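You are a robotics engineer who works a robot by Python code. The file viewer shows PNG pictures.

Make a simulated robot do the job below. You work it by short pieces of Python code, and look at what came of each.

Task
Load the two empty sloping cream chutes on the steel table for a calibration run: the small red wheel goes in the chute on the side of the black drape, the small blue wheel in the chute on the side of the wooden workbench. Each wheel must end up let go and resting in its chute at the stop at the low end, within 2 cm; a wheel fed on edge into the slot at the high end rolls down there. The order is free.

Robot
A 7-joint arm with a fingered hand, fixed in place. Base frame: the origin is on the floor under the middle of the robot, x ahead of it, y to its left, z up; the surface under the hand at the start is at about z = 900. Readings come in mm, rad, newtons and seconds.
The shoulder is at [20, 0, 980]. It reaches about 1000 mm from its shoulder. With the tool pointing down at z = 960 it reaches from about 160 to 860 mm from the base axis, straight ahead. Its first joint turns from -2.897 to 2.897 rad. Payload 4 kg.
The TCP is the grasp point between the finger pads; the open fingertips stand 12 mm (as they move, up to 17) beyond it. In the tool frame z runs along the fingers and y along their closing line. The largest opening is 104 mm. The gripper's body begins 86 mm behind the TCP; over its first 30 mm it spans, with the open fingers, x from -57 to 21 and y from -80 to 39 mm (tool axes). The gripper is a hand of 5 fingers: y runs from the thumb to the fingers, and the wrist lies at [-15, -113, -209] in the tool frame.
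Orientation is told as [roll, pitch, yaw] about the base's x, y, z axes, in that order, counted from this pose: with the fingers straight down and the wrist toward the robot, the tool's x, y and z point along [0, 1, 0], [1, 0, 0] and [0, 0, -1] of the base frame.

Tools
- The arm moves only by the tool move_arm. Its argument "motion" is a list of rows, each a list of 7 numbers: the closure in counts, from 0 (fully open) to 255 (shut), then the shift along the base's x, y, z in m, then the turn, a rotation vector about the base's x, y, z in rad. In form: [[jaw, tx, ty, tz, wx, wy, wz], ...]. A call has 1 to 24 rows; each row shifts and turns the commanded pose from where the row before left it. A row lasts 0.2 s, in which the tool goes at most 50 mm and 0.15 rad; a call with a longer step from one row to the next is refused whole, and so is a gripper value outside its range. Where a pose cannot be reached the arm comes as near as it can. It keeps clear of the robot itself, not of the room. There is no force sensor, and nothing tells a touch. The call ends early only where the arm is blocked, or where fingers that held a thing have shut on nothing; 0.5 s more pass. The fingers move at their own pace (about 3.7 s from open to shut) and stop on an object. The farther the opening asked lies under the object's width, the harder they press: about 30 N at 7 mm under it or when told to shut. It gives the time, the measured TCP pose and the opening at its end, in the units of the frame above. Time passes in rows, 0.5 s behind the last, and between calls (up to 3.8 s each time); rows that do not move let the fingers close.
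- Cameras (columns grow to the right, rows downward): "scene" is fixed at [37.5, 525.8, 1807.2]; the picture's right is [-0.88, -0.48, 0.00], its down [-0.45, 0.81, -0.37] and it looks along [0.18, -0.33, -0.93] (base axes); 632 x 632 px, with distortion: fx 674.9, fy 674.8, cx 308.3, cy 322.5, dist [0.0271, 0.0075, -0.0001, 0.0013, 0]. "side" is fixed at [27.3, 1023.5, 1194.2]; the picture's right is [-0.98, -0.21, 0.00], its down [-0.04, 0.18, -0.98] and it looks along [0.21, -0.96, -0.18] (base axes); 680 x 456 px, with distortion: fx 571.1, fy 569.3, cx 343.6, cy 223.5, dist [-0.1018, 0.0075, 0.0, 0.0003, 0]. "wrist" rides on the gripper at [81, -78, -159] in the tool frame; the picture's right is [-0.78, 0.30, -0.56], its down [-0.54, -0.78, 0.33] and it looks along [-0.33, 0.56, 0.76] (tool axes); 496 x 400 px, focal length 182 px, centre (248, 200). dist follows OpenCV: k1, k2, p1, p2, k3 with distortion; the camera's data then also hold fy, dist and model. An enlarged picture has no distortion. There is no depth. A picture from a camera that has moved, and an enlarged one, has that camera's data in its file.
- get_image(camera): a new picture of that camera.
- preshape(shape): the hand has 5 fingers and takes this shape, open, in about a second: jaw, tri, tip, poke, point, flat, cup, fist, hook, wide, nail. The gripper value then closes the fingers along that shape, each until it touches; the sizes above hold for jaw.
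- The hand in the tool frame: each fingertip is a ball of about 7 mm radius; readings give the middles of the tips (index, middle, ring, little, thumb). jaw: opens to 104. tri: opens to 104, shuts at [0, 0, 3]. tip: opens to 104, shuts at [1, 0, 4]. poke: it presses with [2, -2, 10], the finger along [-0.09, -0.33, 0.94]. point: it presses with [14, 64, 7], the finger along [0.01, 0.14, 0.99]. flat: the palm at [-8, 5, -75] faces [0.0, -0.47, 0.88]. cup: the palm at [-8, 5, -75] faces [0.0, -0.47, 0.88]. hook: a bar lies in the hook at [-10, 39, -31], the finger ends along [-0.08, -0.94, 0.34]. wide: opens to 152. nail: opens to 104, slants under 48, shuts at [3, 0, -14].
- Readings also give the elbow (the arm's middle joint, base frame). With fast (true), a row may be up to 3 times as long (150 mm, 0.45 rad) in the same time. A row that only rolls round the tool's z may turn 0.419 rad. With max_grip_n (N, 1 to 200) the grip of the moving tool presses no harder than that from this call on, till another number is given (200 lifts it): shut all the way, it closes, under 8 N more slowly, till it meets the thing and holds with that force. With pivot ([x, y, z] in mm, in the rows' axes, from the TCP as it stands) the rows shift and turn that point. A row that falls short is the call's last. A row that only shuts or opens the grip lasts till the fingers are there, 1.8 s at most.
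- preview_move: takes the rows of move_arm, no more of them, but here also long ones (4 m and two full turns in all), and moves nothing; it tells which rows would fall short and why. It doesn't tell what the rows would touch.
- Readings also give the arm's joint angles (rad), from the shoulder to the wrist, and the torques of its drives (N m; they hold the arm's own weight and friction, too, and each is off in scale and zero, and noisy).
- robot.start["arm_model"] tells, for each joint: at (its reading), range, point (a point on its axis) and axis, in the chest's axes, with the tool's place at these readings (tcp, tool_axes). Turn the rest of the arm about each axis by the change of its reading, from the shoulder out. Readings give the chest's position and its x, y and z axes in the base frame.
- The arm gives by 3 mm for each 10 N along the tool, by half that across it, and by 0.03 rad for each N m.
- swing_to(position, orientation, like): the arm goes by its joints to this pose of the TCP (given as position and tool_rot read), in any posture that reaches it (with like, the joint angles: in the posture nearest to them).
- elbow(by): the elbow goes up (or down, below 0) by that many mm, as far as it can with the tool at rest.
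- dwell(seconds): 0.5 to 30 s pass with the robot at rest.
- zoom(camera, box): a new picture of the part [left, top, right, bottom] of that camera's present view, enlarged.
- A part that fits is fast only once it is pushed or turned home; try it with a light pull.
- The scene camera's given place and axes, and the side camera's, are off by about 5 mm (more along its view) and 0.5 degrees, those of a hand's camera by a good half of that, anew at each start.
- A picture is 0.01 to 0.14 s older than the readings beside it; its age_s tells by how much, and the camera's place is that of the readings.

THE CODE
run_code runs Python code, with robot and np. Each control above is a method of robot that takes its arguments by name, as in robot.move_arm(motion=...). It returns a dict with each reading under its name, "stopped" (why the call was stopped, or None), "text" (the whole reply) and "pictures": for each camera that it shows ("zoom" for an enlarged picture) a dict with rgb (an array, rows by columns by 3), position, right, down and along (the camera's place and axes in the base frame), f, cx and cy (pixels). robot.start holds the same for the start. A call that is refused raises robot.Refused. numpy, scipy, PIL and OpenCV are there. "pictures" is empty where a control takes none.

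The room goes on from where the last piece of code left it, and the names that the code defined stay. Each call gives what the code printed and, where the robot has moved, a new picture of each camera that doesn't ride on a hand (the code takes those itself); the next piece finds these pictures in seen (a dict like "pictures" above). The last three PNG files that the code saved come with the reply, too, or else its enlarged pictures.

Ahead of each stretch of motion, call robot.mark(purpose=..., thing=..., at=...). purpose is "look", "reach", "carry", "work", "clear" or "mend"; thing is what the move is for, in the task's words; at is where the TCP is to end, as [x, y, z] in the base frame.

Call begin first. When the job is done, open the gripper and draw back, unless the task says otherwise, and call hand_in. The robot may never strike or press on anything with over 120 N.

Request:
begin()

```text
The code runs in /workdir/runs/start0.
t: 0.0
position: [148.4, 393.8, 1150.9]
tool_rot: [0.0, 0.0, 0.0]
grip_width: 103.6
shape: jaw
fingertips: [[6.5, 57.6, 3.1], [-11.7, 59.3, 4.1], [-28.1, 58.9, 0.0], [-43.7, 56.9, -19.0], [0.1, -59.0, 1.8]]
joint angles: [-1.508, -0.003, 0.024, 1.573, -0.646, 1.548, 1.539]
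joint torques: [1.06, -7.75, 0.4, -6.37, -0.89, -0.04, 0.11]
elbow: [21.0, -2.1, 1357.3]
chest position: [-0.6, 0.3, 979.9]
chest axes: [[1.0, 0.0004, 0.0], [-0.0004, 1.0, 0.0], [0.0, 0.0, 1.0]]
at 0 s; pictures: scene, side
```

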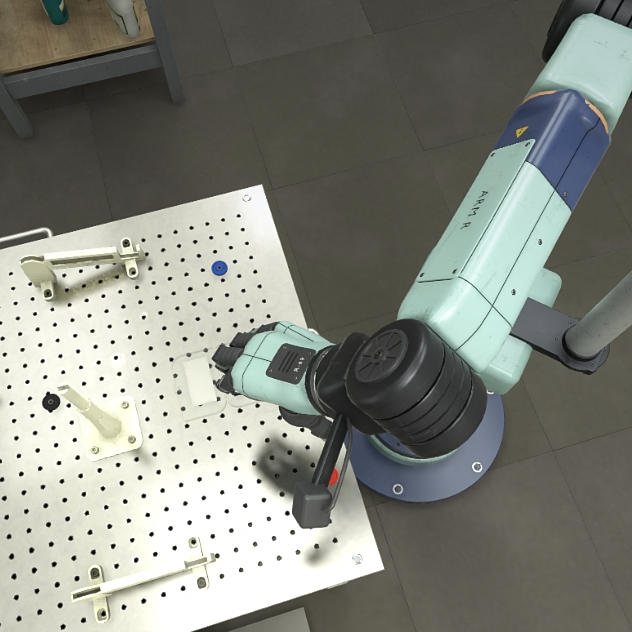

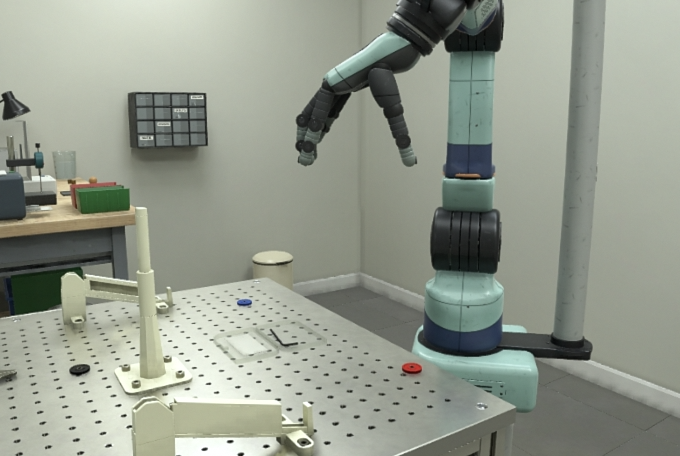

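```python
print(robot.start.keys())
for k,v in robot.start.items():
    if k not in('pictures',): print(k, v)
from PIL import Image
for c,p in robot.start['pictures'].items():
    print(c, {k:v for k,v in p.items() if k!='rgb'})
w=robot.get_image(camera='wrist')
print(w['text'])
p=w['pictures']['wrist']; print({k:v for k,v in p.items() if k!='rgb'})
Image.fromarray(p['rgb']).resize((992,800),Image.LANCZOS).save('w.png')
z=robot.zoom(camera='scene',box=[10,200,160,330]); Image.fromarray(z['pictures']['zoom']['rgb']).save('z1.png');print(z['text'])
z1=z['pictures']['zoom']
z=robot.zoom(camera='scene',box=[60,510,230,632]); Image.fromarray(z['pictures']['zoom']['rgb']).save('z2.png');print(z['text'])
z2=z['pictures']['zoom']
print({k:v for k,v in z2.items() if k!='rgb'})
```

```text
dict_keys(['stopped', 'text', 't', 'position', 'tool_rot', 'grip_width', 'shape', 'fingertips', 'joint angles', 'joint torques', 'elbow', 'chest position', 'chest axes', 'pictures', 'arm_model'])
stopped None
text t: 0.0
position: [148.4, 393.8, 1150.9]
tool_rot: [0.0, 0.0, 0.0]
grip_width: 103.6
shape: jaw
fingertips: [[6.5, 57.6, 3.1], [-11.7, 59.3, 4.1], [-28.1, 58.9, 0.0], [-43.7, 56.9, -19.0], [0.1, -59.0, 1.8]]
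joint angles: [-1.508, -0.003, 0.024, 1.573, -0.646, 1.548, 1.539]
joint torques: [1.06, -7.75, 0.4, -6.37, -0.89, -0.04, 0.11]
elbow: [21.0, -2.1, 1357.3]
chest position: [-0.6, 0.3, 979.9]
chest axes: [[1.0, 0.0004, 0.0], [-0.0004, 1.0, 0.0], [0.0, 0.0, 1.0]]
t 0.0
position [148.4, 393.8, 1150.9]
tool_rot [0.0, 0.0, 0.0]
grip_width 103.6
shape jaw
fingertips [[6.5, 57.6, 3.1], [-11.7, 59.3, 4.1], [-28.1, 58.9, 0.0], [-43.7, 56.9, -19.0], [0.1, -59.0, 1.8]]
joint angles [-1.508, -0.003, 0.024, 1.573, -0.646, 1.548, 1.539]
joint torques [1.06, -7.75, 0.4, -6.37, -0.89, -0.04, 0.11]
elbow [21.0, -2.1, 1357.3]
chest position [-0.6, 0.3, 979.9]
chest axes [[1.0, 0.0004, 0.0], [-0.0004, 1.0, 0.0], [0.0, 0.0, 1.0]]
arm_model {'at': [-1.50884, -0.00401, 0.02391, 1.57341, -0.64525, 1.54863, 1.53921], 'range': [[-2.86234, 2.86234], [-1.46608, 2.05949], [-2.56563, 2.56563], [0.03491, 2.6529], [-2.86234, 2.86234], [-2.00713, 2.00713], [-3.00197, 3.00197]], 'point': [[20.0, 0.0, -190.0], [20.0, 0.0, 0.0], [20.0, -0.5, 114.0], [19.9, -1.5, 380.0], [24.5, 120.0, 380.2], [34.4, 378.2, 380.5], [76.5, 378.2, 324.6]], 'axis': [[0.0, 0.0, -1.0], [-0.9981, 0.062, 0.0], [-0.0002, -0.004, 1.0], [-0.9993, 0.0382, -0.0001], [0.0381, 0.9993, 0.0014], [-0.7983, 0.0313, -0.6015], [0.6018, 0.0002, -0.7987]], 'slides': [False, False, False, False, False, False, False], 'tcp': [147.9, 393.3, 171.3], 'tool_axes': [[-0.0004, 1.0, 0.0], [1.0, 0.0004, 0.0], [0.0, 0.0, -1.0]]}
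scene {'position': array([  37.5,  525.8, 1807.2]), 'right': array([-0.8757, -0.4828,  0.    ]), 'down': array([-0.4479,  0.8124, -0.3733]), 'along': array([ 0.1802, -0.3269, -0.9277]), 'f': 674.9, 'cx': 308.3, 'cy': 322.5, 'fy': 674.8, 'dist': array([ 0.0271,  0.0075, -0.0001,  0.0013,  0.    ]), 'model': 'radial', 'age_s': 0.079}
wrist {'position': array([  70.2,  475. , 1309.9]), 'right': array([ 0.2986, -0.7763,  0.5552]), 'down': array([-0.7761, -0.536 , -0.3321]), 'along': array([ 0.5554, -0.3317, -0.7625]), 'f': 182.1, 'cx': 248.0, 'cy': 200.0, 'age_s': 0.021}
side {'position': array([  27.3, 1023.5, 1194.2]), 'right': array([-0.9778, -0.2094,  0.    ]), 'down': array([-0.0382,  0.1782, -0.9832]), 'along': array([ 0.2059, -0.9614, -0.1823]), 'f': 571.1, 'cx': 343.6, 'cy': 223.5, 'fy': 569.3, 'dist': array([-0.1018,  0.0075,  0.    ,  0.0003,  0.    ]), 'model': 'radial', 'age_s': 0.102}
taken
{'position': array([  70.2,  475. , 1309.9]), 'right': array([ 0.2986, -0.7763,  0.5552]), 'down': array([-0.7761, -0.536 , -0.3321]), 'along': array([ 0.5554, -0.3317, -0.7625]), 'f': 182.1, 'cx': 248.0, 'cy': 200.0, 'age_s': 0.021}
4.24 times; it has an f, cx and cy of its own
3.73 times; it has an f, cx and cy of its own
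{'position': array([  37.5,  525.8, 1807.2]), 'right': array([-0.8757, -0.4828,  0.    ]), 'down': array([-0.4479,  0.8124, -0.3733]), 'along': array([ 0.1802, -0.3269, -0.9277]), 'f': 2520.0, 'cx': 923.2, 'cy': -573.7, 'age_s': 0.079}
at 0 s; pictures: w.png, z1.png, z2.png
```

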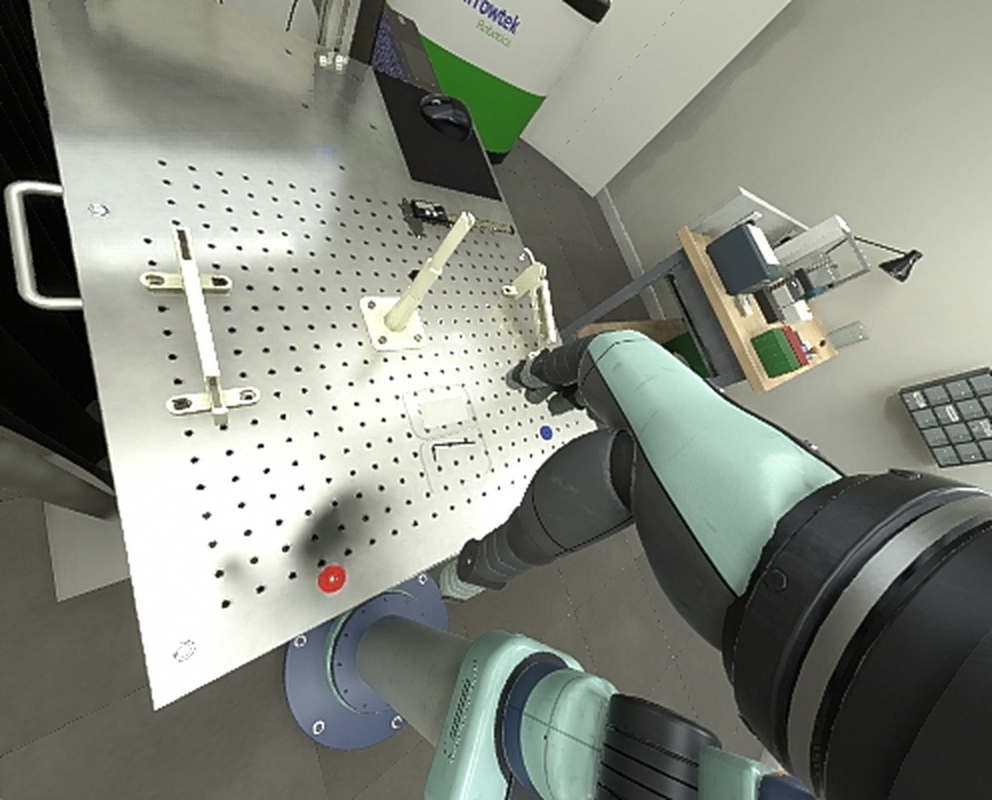

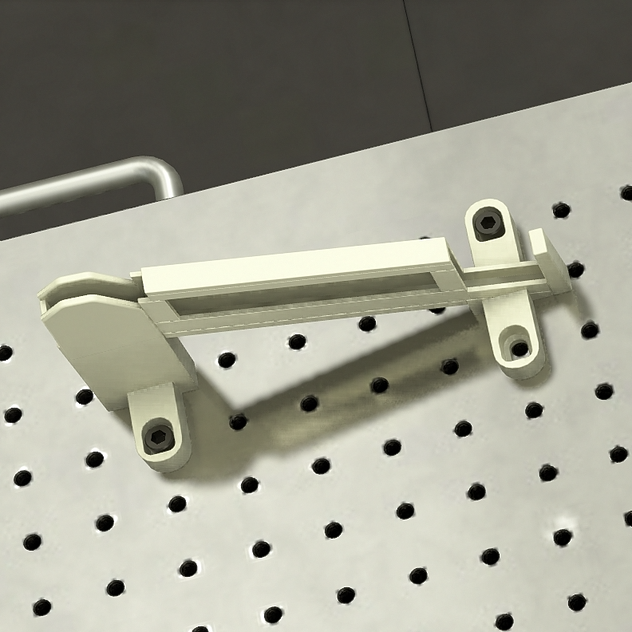

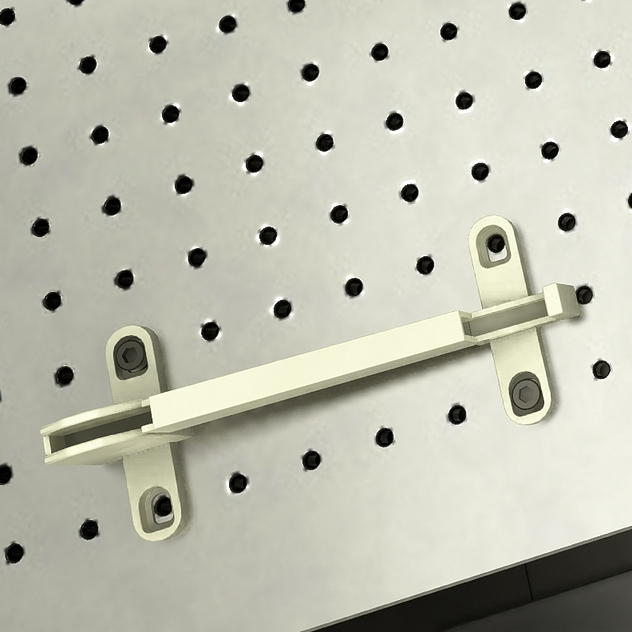

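```python
Z={}
def zm(name,cam,box,save=True):
    z=robot.zoom(camera=cam,box=box); p=z['pictures']['zoom']; Z[name]=p
    if save: Image.fromarray(p['rgb']).save(name+'.png')
    print(name,z['text'],p['rgb'].shape,p['f'],p['cx'],p['cy'])
    return p
Z['z1']=z1;Z['z2']=z2;Z['w0']=p
zm('s1','side',[50,250,185,340]);zm('s2','side',[120,370,330,456]);zm('s3','side',[360,335,470,409])
```

```text
s1 4.73 times; it has an f, cx and cy of its own (455, 680, 3) 2702.7 1436.8 -121.7
s2 3.12 times; it has an f, cx and cy of its own (455, 680, 3) 1782.2 722.6 -323.0
s3 5.93 times; it has an f, cx and cy of its own (455, 680, 3) 3388.6 -89.8 -666.6
at 0 s; pictures: s1.png, s2.png, s3.png
```

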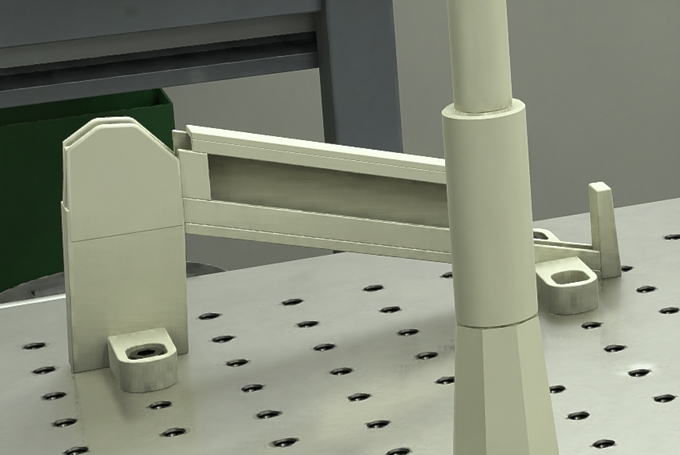

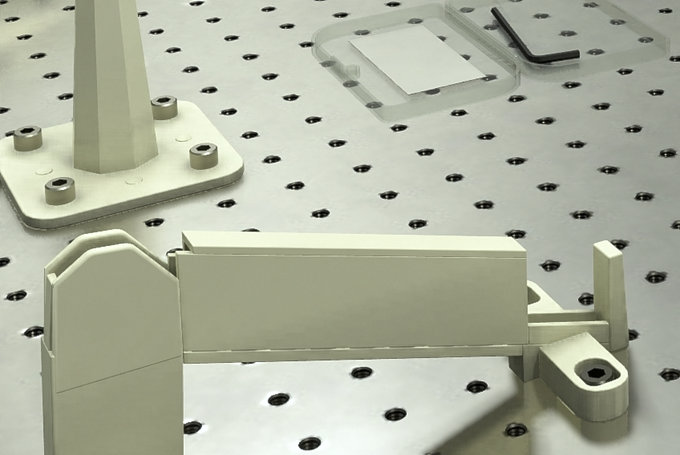

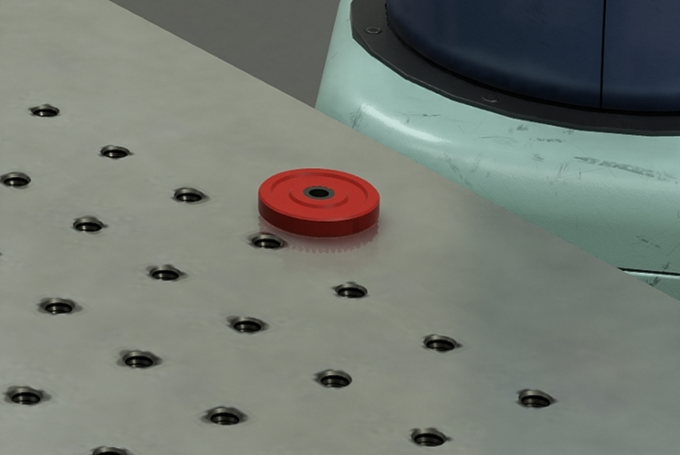

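```python
zm('c1','scene',[5,235,75,305]);zm('c2','scene',[60,560,130,630]);zm('c3','scene',[185,235,255,305])
```

```text
c1 9.06 times; it has an f, cx and cy of its own (632, 632, 3) 6111.6 2737.6 789.9
c2 9.07 times; it has an f, cx and cy of its own (632, 632, 3) 6118.7 2238.9 -2138.2
c3 9.03 times; it has an f, cx and cy of its own (632, 632, 3) 6097.4 1113.6 790.3
at 0 s; pictures: c1.png, c2.png, c3.png
```

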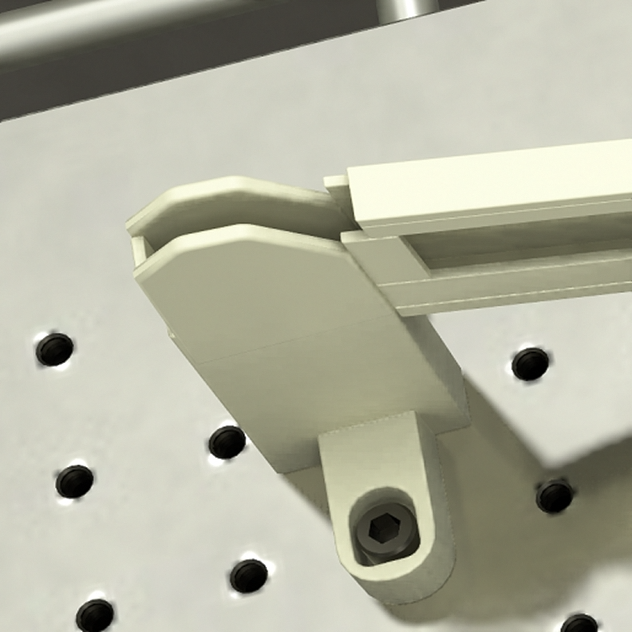

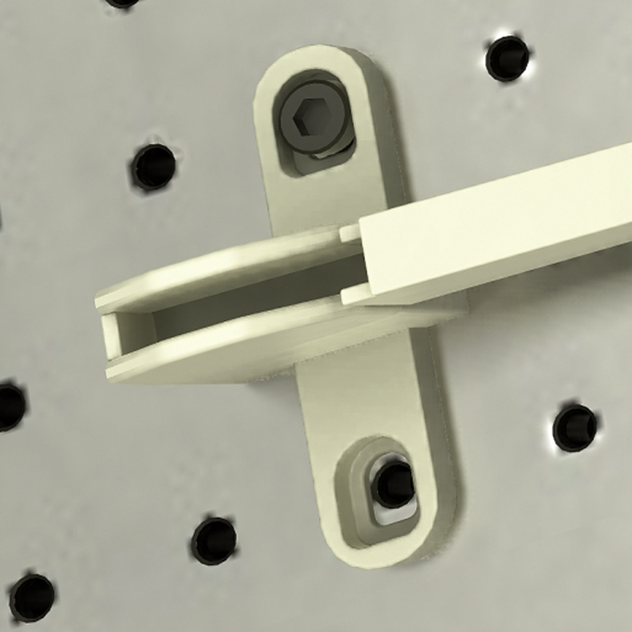

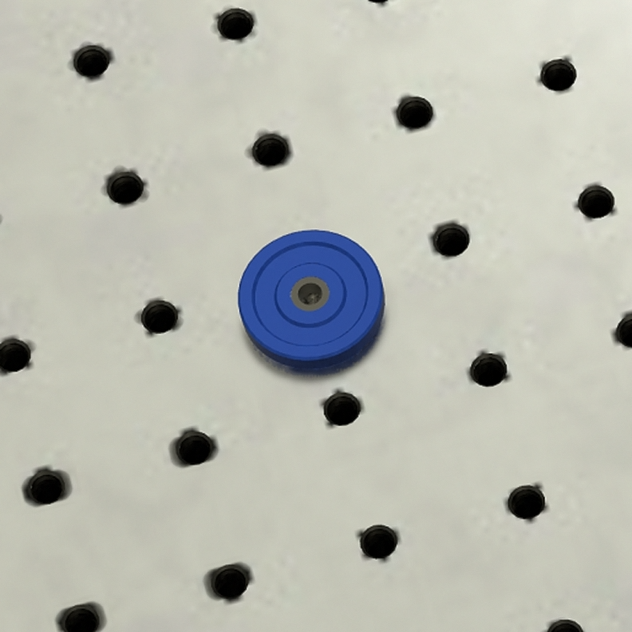

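```python
zm('s4','side',[40,262,140,329]);zm('s5','side',[110,385,215,456]);zm('s6','side',[195,270,295,337])
```

```text
s4 6.30 times; it has an f, cx and cy of its own (455, 680, 3) 3600.6 1981.8 -241.1
s5 5.87 times; it has an f, cx and cy of its own (455, 680, 3) 3350.3 1433.3 -963.6
s6 6.66 times; it has an f, cx and cy of its own (455, 680, 3) 3801.8 1002.1 -311.2
at 0 s; pictures: s4.png, s5.png, s6.png
```

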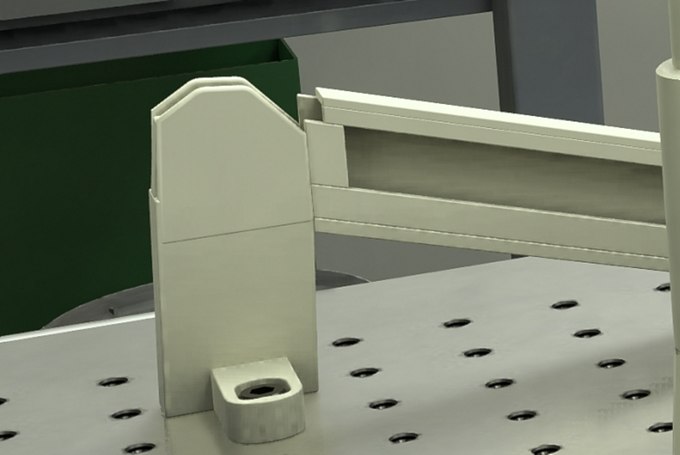

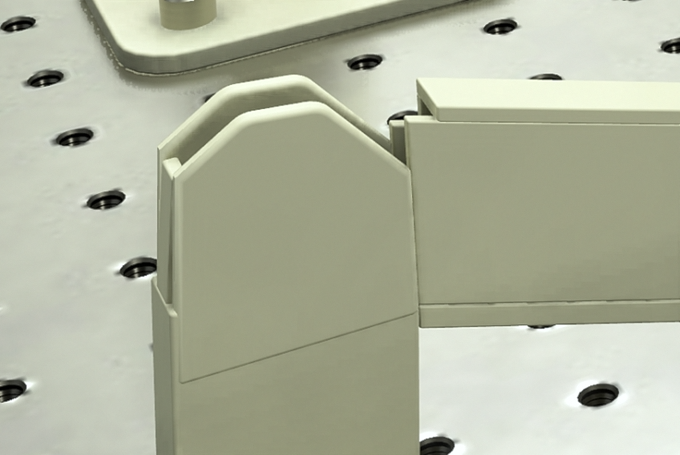

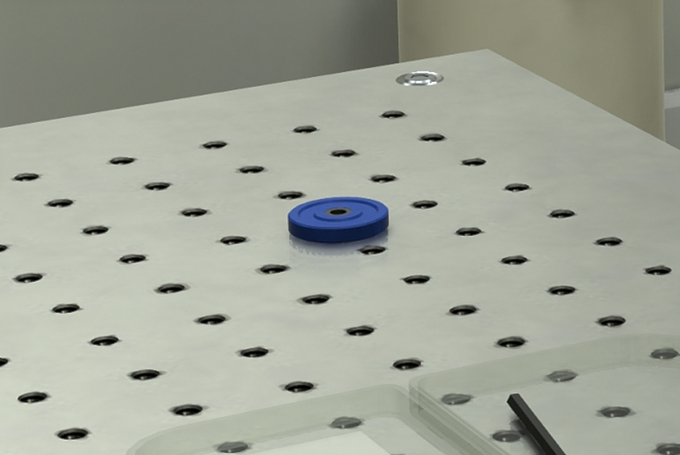

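```python
import cv2
from scipy.spatial.transform import Rotation as Rot
from scipy.optimize import least_squares
np.set_printoptions(precision=3,suppress=True,linewidth=160)
def Rm(p):
    R=np.array([p['right'],p['down'],p['along']],float); u,s,vt=np.linalg.svd(R); return u@vt
def ray(p,u,v):
    x=(u-p['cx'])/p['f']; y=(v-p['cy'])/p.get('fy',p['f'])
    if 'dist' in p:
        x,y=cv2.undistortPoints(np.array([[[x,y]]],float),np.eye(3),np.array(p['dist']))[0,0]
    d=Rm(p).T@np.array([x,y,1.]); return np.array(p['position'],float),d/np.linalg.norm(d)
def proj(p,X):
    X=np.atleast_2d(X); c=(X-p['position'])@Rm(p).T
    x=c[:,0]/c[:,2];y=c[:,1]/c[:,2]
    if 'dist' in p:
        k1,k2,p1,p2,k3=p['dist'];r2=x*x+y*y;k=1+k1*r2+k2*r2**2+k3*r2**3
        x,y=x*k+2*p1*x*y+p2*(r2+2*x*x), y*k+p1*(r2+2*y*y)+2*p2*x*y
    return np.c_[x*p['f']+p['cx'],y*p.get('fy',p['f'])+p['cy']]
def onz(p,u,v,z):
    o,d=ray(p,u,v); return o+d*(z-o[2])/d[2]
def tri(obs):
    A=np.zeros((3,3));b=np.zeros(3);rs=[]
    for p,u,v in obs:
        o,d=ray(p,u,v);M=np.eye(3)-np.outer(d,d);A+=M;b+=M@o;rs.append((o,M))
    X=np.linalg.solve(A,b); return X,[round(float(np.linalg.norm(M@(X-o))),2) for o,M in rs]
print('blue',tri([(Z['c3'],310,294),(Z['s6'],338,212)]), tri([(Z['c3'],310,294),(Z['s6'],338,212),(Z['w0'],273,216.5)]))
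print('red',tri([(Z['s3'],319,192),(Z['w0'],165.5,289.5)]))
print('A near-left corner',tri([(Z['c1'],135,275),(Z['s4'],159,119)]))
print('A rail corner',tri([(Z['c1'],342,241),(Z['s4'],307,121)]))
print('B near-left corner',tri([(Z['c2'],108,381),(Z['s5'],181,179)]))
print('B rail corner',tri([(Z['c2'],344,304),(Z['s5'],409,123)]))
S0=robot.start['pictures']['scene'];D0=robot.start['pictures']['side']
print('table corner',tri([(S0,262,184),(D0,267,278)]),tri([(S0,384,569),(D0,515,405)]))
zm('h1','side',[270,70,440,184]);zm('h2','scene',[195,305,355,465]);zm('h3','scene',[285,440,355,510])
```

```text
blue (array([371.361, 192.997, 901.406]), [1.35, 1.35]) (array([370.998, 194.731, 901.35 ]), [2.02, 1.66, 2.17])
red (array([ 81.706, 390.997, 904.358]), [1.83, 1.83])
A near-left corner (array([590.222, 347.896, 967.972]), [0.54, 0.54])
A rail corner (array([569.133, 326.624, 962.773]), [0.69, 0.69])
B near-left corner (array([271.726, 662.577, 966.998]), [0.56, 0.56])
B rail corner (array([251.13 , 640.815, 965.732]), [0.57, 0.57])
table corner (array([390.936,  32.143, 895.125]), [2.38, 2.38]) (array([-33.141, 453.08 , 898.14 ]), [1.96, 1.96])
h1 3.93 times; it has an f, cx and cy of its own (455, 680, 3) 2243.7 294.5 611.0
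h2 3.95 times; it has an f, cx and cy of its own (632, 632, 3) 2666.4 447.3 69.3
h3 9.03 times; it has an f, cx and cy of its own (632, 632, 3) 6097.4 210.6 -1060.1
at 0 s; pictures: h1.png, h2.png, h3.png
```

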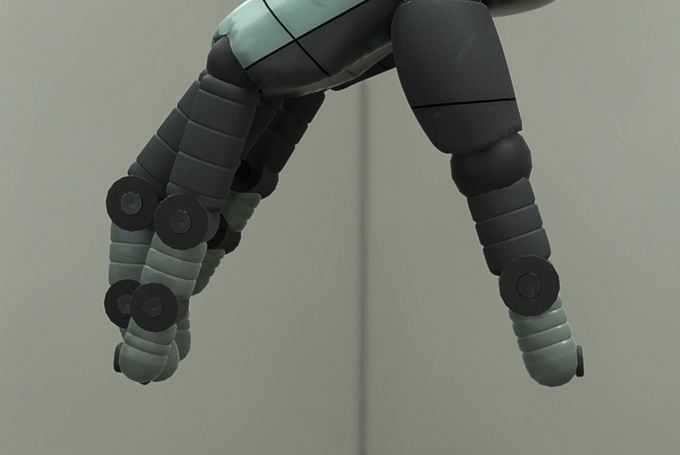

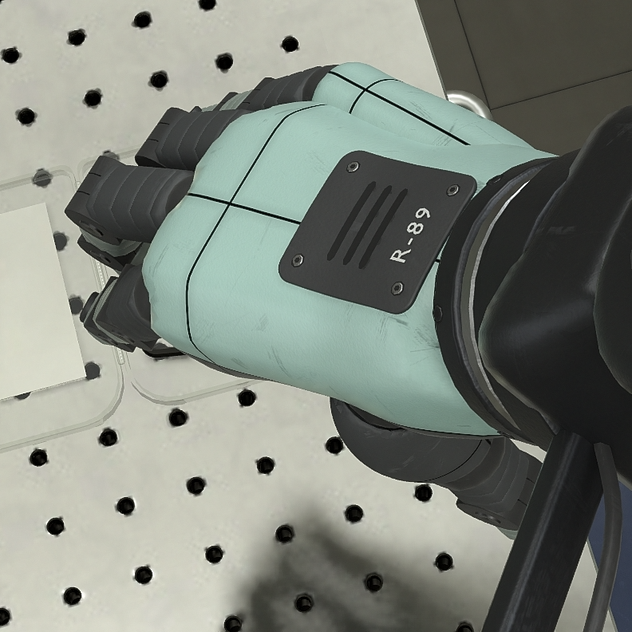

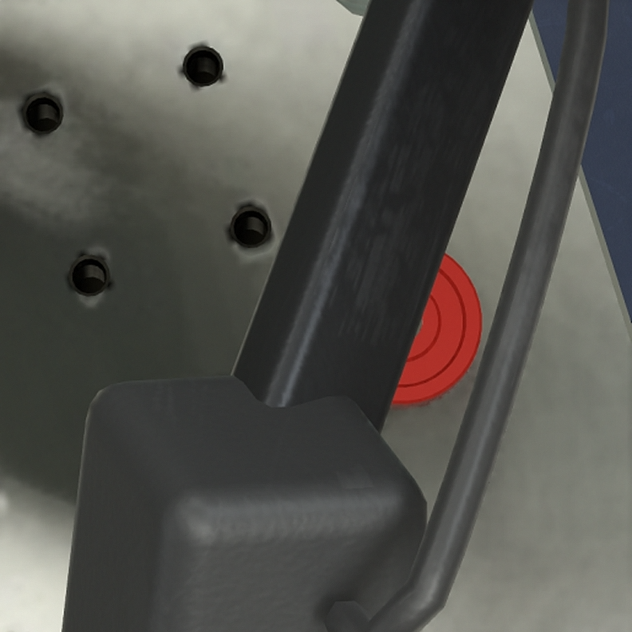

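```python
from scipy import ndimage as ndi
from PIL import ImageDraw
def blobs(p,amin,amax,thr=0.45,sz=25):
    g=p['rgb'].astype(float).mean(2); bg=ndi.median_filter(g,sz)
    m=(g<thr*bg)&(bg>90); m=ndi.binary_fill_holes(m)
    l,n=ndi.label(m); out=[]
    for i,s in enumerate(ndi.find_objects(l)):
        mm=l[s]==i+1;a=mm.sum()
        if amin<=a<=amax and s[0].start>0 and s[1].start>0 and s[0].stop<g.shape[0] and s[1].stop<g.shape[1] and a>0.55*mm.size:
            yy,xx=np.nonzero(mm); out.append((xx.mean()+s[1].start,yy.mean()+s[0].start,a))
    return np.array(out)
for i,b in enumerate([[0,190,220,410],[110,180,330,400],[0,410,220,630],[160,400,390,630]]):
    zm('g%d'%i,'scene',b,False)
P=[]
for i in range(4):
    B=blobs(Z['g%d'%i],60,260,sz=35); print(len(B),np.median(B[:,2]))
    P+= [onz(Z['g%d'%i],u,v,898) for u,v,a in B]
P=np.array(P)
from scipy.spatial import cKDTree
t=cKDTree(P[:,:2]);pr=np.array(list(t.query_pairs(30)));d=P[pr[:,0],:2]-P[pr[:,1],:2];L=np.linalg.norm(d,axis=1);d=d[L>20]
print(np.median(L[L>20]),np.degrees(np.median(np.arctan2(d[:,1],d[:,0])%(np.pi/2))))
im=Image.new('RGB',(900,900),'white');dr=ImageDraw.Draw(im)
for x,y,z in P: dr.ellipse([x+98,y-2,x+102,y+2],fill='black')
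im.save('pts.png')
```

```text
g0 2.88 times; it has an f, cx and cy of its own (632, 632, 3) 1940.5 884.1 380.4
g1 2.88 times; it has an f, cx and cy of its own (632, 632, 3) 1940.5 569.4 409.2
g2 2.89 times; it has an f, cx and cy of its own (632, 632, 3) 1948.4 885.9 -251.1
g3 2.75 times; it has an f, cx and cy of its own (632, 632, 3) 1855.8 407.5 -211.1
111 104.0
80 102.0
99 141.0
64 125.0
24.973629755930105 45.450663034394246
at 0 s; pictures: pts.png
```

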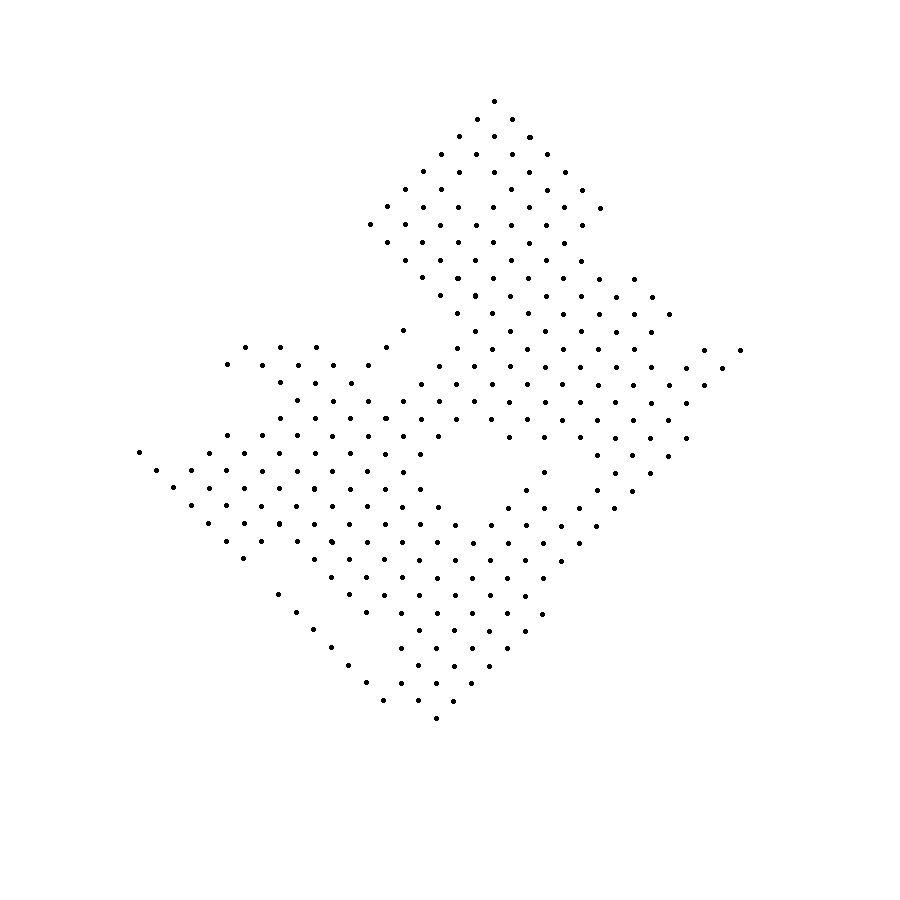

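```python
for i,b in enumerate([[0,290,240,451],[170,270,410,431],[280,300,512,456]]):
    zm('gs%d'%i,'side',b,False)
i0=np.argmin(P[:,1]);print(P[i0])
T0=np.array([P[i0,0],P[i0,1],898,np.radians(45.45)])
def gridpt(T,ij):
    c,s=np.cos(T[3]),np.sin(T[3]);ij=np.atleast_2d(ij)*25.
    return np.c_[T[0]+c*ij[:,0]-s*ij[:,1],T[1]+s*ij[:,0]+c*ij[:,1],np.full(len(ij),T[2])]
def gridij(T,X):
    c,s=np.cos(T[3]),np.sin(T[3]);X=np.atleast_2d(X);d=X[:,:2]-T[:2]
    return np.c_[c*d[:,0]+s*d[:,1],-s*d[:,0]+c*d[:,1]]/25
R0=np.array([[0,1,0],[1,0,0],[0,0,-1.]]).T
def toolR(rpy): return Rot.from_euler('xyz',rpy).as_matrix()@R0
def corr(p,d):
    # d: shift (camera axes), rotvec (camera axes)
    R=Rm(p);q=dict(p);q['position']=np.array(p['position'])+R.T@d[:3]
    R2=(R.T@Rot.from_rotvec(d[3:6]).as_matrix()).T
    q['right'],q['down'],q['along']=R2;return q
OB=[]
for i in range(4):
    p=Z['g%d'%i];B=blobs(p,60,260,sz=35);OB.append(['scene',p,B[:,:2]])
for i in range(3):
    p=Z['gs%d'%i];B=blobs(p,15,260,thr=0.55,sz=25);OB.append(['side',p,B[:,:2]]);print(len(B))
p=Z['w0'];B=blobs(p,3,30,thr=0.65,sz=11);OB.append(['wrist',p,B[:,:2]]);print(len(B))
for c,p,B in OB:
    ij=gridij(T0,np.array([onz(p,u,v,898) for u,v in B]));ok=(ij>-0.5).all(1)&(ij<21).all(1)
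    e=(ij-np.round(ij))[ok];print(c,ok.sum(),np.median(e,0),np.std(e,0))
print(gridij(T0,onz(Z['s6'],394,114,898)),gridij(T0,onz(Z['s3'],534,399,898)),gridij(T0,onz(Z['w0'],113,302,898)),gridij(T0,P[np.argmin(P[:,0])]))
```

```text
gs0 2.60 times; it has an f, cx and cy of its own (455, 680, 3) 1485.3 949.4 -174.3
gs1 2.74 times; it has an f, cx and cy of its own (455, 680, 3) 1562.1 491.0 -127.9
gs2 2.80 times; it has an f, cx and cy of its own (455, 680, 3) 1599.1 188.5 -215.6
[394.909 101.474 898.   ]
121
142
71
289
scene 111 [-0.011  0.01 ] [0.008 0.006]
scene 80 [-0.003  0.01 ] [0.006 0.007]
scene 99 [-0.026  0.008] [0.013 0.007]
scene 64 [-0.001  0.009] [0.009 0.008]
side 120 [-0.041  0.047] [0.049 0.053]
side 142 [-0.044  0.104] [0.029 0.029]
side 68 [-0.029  0.125] [0.056 0.056]
wrist 227 [0.216 0.069] [0.121 0.084]
[[-0.083  0.184]] [[-0.014 20.15 ]] [[ 0.193 20.127]] [[ 0.019 19.994]]
at 0 s; pictures: 021_zoom.png, 022_zoom.png, 023_zoom.png
```

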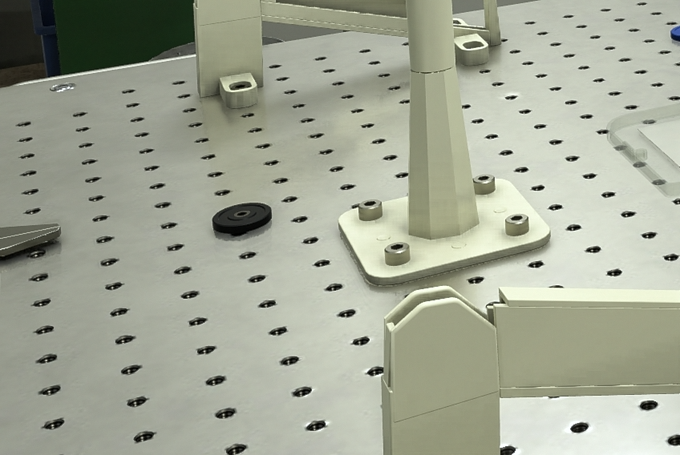

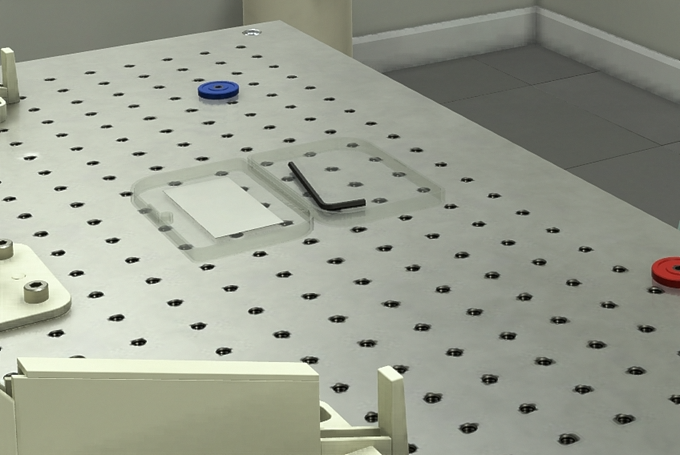

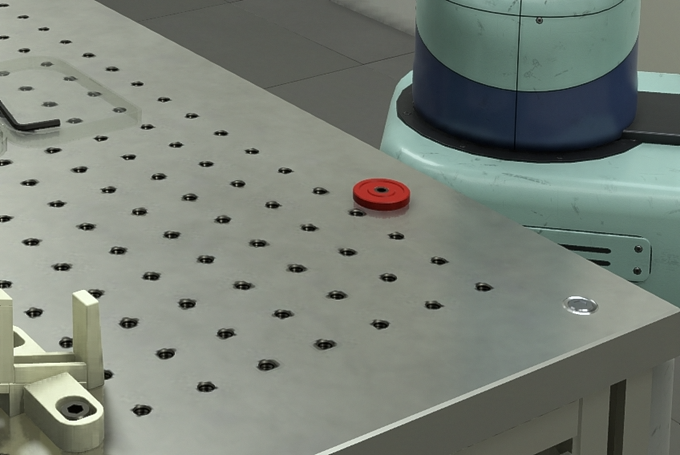

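```python
x=np.r_[T0,np.zeros(18)]
IDX={'scene':4,'side':10,'wrist':16}
def C(p,c,xx=None):
    xx=x if xx is None else xx
    return corr(p,xx[IDX[c]:IDX[c]+6])
def assoc(tol):
    out=[]
    for c,p,B in OB:
        q=C(p,c);ij=gridij(x[:4],np.array([onz(q,u,v,x[2]) for u,v in B]));r=np.round(ij)
        ok=(r>=0).all(1)&(r<=20).all(1)&(np.abs(ij-r)<tol).all(1)
        out.append((c,p,B[ok],r[ok]))
    return out
EXTRA=[]
def res(xx,A,show=False):
    r=[]
    for c,p,B,ij in A:
        e=proj(C(p,c,xx),gridpt(xx[:4],ij))-B
        if show: print(c,len(B),e.std(0))
        r.append((e/{'scene':0.5,'side':0.9,'wrist':0.4}[c]).ravel())
    for c,p,X,uv,s in EXTRA:
        e=proj(C(p,c,xx),X)[0]-uv
        if show: print('extra',c,e)
        r.append(e/s)
    for c,k in (('scene',1),('side',1),('wrist',0.6)):
        r.append(xx[IDX[c]:IDX[c]+6]/(k*np.array([3,3,5,.005,.005,.005])))
    return np.concatenate(r)
for tol in (0.4,0.25,0.15):
    A=assoc(tol);sol=least_squares(res,x,args=(A,),loss='soft_l1',x_scale='jac');x=sol.x
res(x,A,True);print(x[:3],np.degrees(x[3]));print(x[4:].reshape(3,6)*[1,1,1,57.3,57.3,57.3]);print(np.sqrt(np.diag(np.linalg.inv(sol.jac.T@sol.jac)))[:4])
st=robot.start
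def tipsW(r): return np.array(r['position'])+np.array(r['fingertips'])@toolR(r['tool_rot']).T
print(proj(C(Z['h1'],'side'),tipsW(st)));print(proj(Z['h1'],tipsW(st)))
print(proj(C(Z['w0'],'wrist'),tipsW(st))*2)
def overlay(p,c,pts,rad,name,scale=1):
    q=C(p,c);im=Image.fromarray(p['rgb']);im=im.resize((im.width*scale,im.height*scale),Image.LANCZOS);dr=ImageDraw.Draw(im)
    for X in pts:
        u,v=(proj(q,X)[0]+0.5)*scale-0.5;rr=rad*q['f']/((X-q['position'])@q['along'])*scale
        dr.ellipse([u-rr,v-rr,u+rr,v+rr],outline='red')
    im.save(name)
overlay(Z['h1'],'side',tipsW(st),7,'o1.png',2);overlay(Z['h2'],'scene',tipsW(st),7,'o2.png');overlay(Z['w0'],'wrist',tipsW(st),7,'o3.png',2)
```

```text
scene 111 [0.229 0.193]
scene 80 [0.22  0.204]
scene 99 [0.168 0.155]
scene 64 [0.15  0.197]
side 115 [0.336 0.242]
side 141 [0.579 0.236]
side 67 [0.771 0.175]
wrist 209 [0.175 0.183]
[392.202 105.445 899.378] 45.196506694046576
[[-2.388 -2.813 -4.792 -0.395  0.126  0.188]
 [-1.664  2.115 -0.476  0.171 -0.044 -0.05 ]
 [-0.332  1.455 -2.059  0.005  0.06  -0.314]]
[2.588 2.172 2.411 0.003]
[[148.401 358.856]
 [159.698 358.034]
 [175.386 340.813]
 [194.407 275.711]
 [556.922 358.986]]
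[[140.501 359.345]
 [151.971 358.318]
 [167.786 340.906]
 [186.853 275.578]
 [549.286 359.362]]
[[510.041 379.191]
 [531.436 393.672]
 [554.051 405.812]
 [592.37  412.099]
 [449.161 580.563]]
at 0 s; pictures: o1.png, o2.png, o3.png
```

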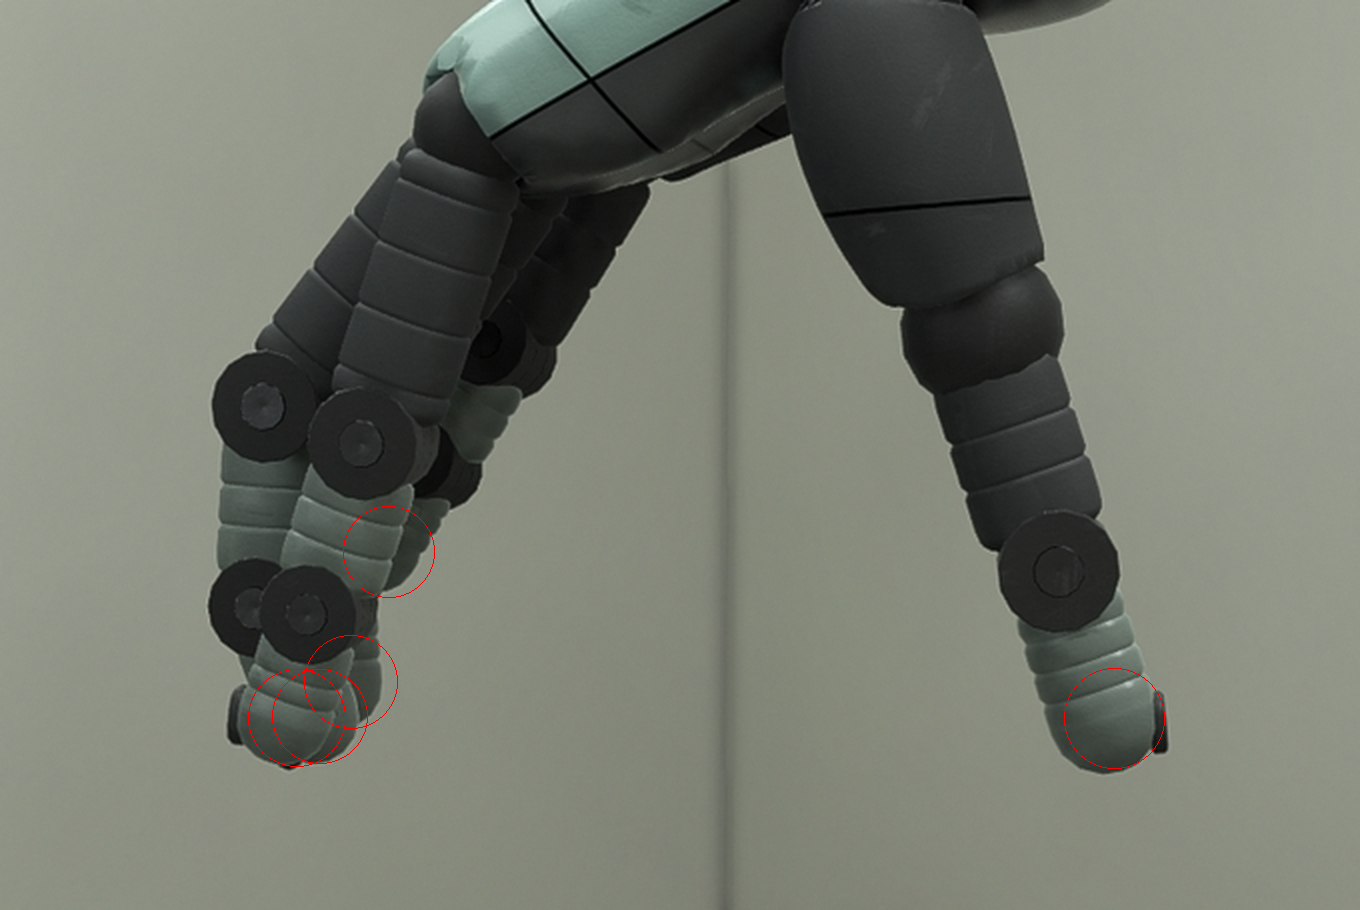

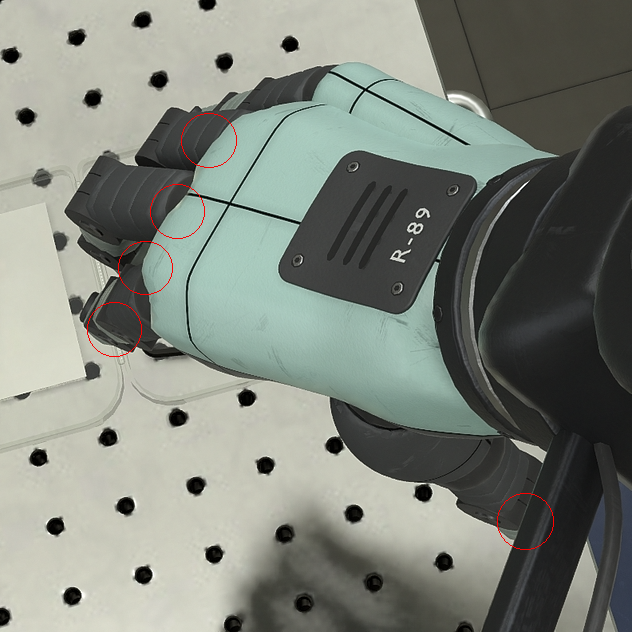

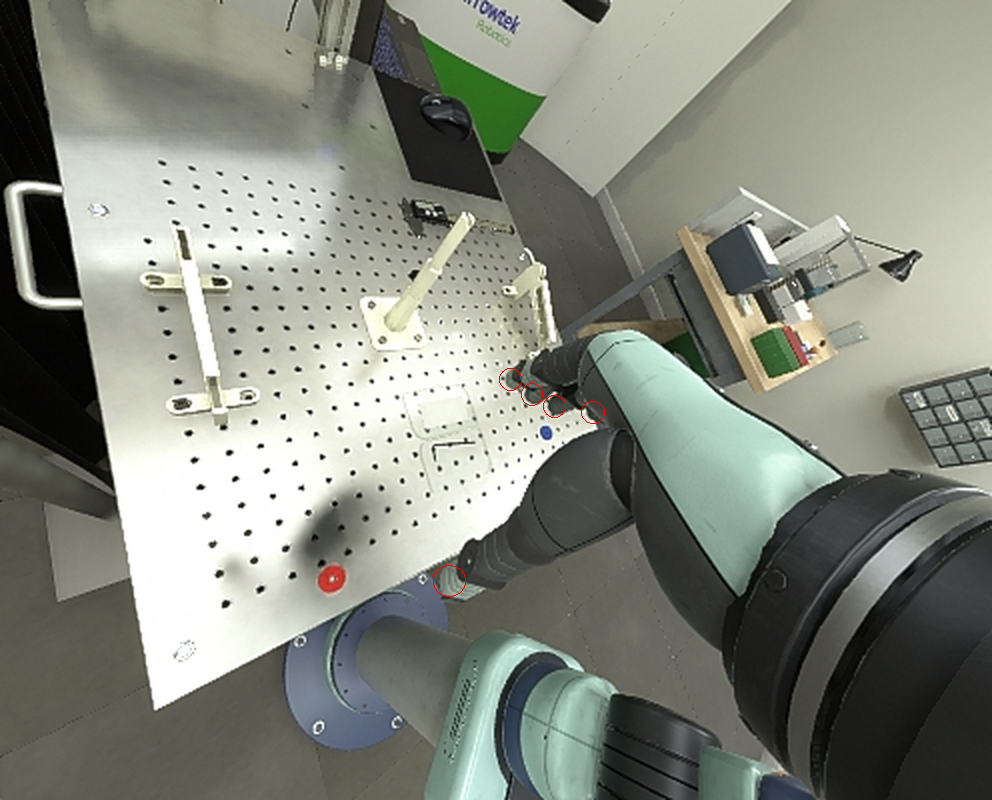

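```python
def tab(X):
    X=np.atleast_2d(X);return np.c_[gridij(x[:4],X)*25,X[:,2]-x[2]].squeeze()
def untab(U):
    U=np.atleast_2d(np.array(U,float));X=gridpt(x[:4],U[:,:2]/25);X[:,2]+=U[:,2];return X.squeeze()
def T2(a,uv,b,uv2,ca='scene',cb='side'):
    X,e=tri([(C(Z[a],ca),*uv),(C(Z[b],cb),*uv2)]);return tab(X),e
print('blue',T2('c3',(310,294),'s6',(338,212)))
print('red',T2('w0',(165.5,289.2),'s3',(319,192),'wrist'))
def crop(name,box,sc,out,grid=True):
    im=Image.fromarray(Z[name]['rgb']).crop(box).resize(((box[2]-box[0])*sc,(box[3]-box[1])*sc),Image.BICUBIC);dr=ImageDraw.Draw(im)
    if grid:
        stp=20
        for u in range((box[0]//stp+1)*stp,box[2],stp):
            X=(u-box[0]+.5)*sc;dr.line([X,0,X,8],fill='red');dr.text((X+2,8),str(u),fill='red')
        for v in range((box[1]//stp+1)*stp,box[3],stp):
            Y=(v-box[1]+.5)*sc;dr.line([0,Y,8,Y],fill='red');dr.text((10,Y-5),str(v),fill='red')
    im.save(out)
crop('c2',(80,200,400,400),4,'a.png');crop('s5',(140,60,460,400),3,'b.png');crop('c1',(110,150,430,350),4,'c.png')
```

```text
blue (array([49.934, 80.132,  3.697]), [0.04, 0.04])
red (array([-17.102, 420.539,   4.199]), [0.25, 0.25])
at 0 s; pictures: a.png, b.png, c.png
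```

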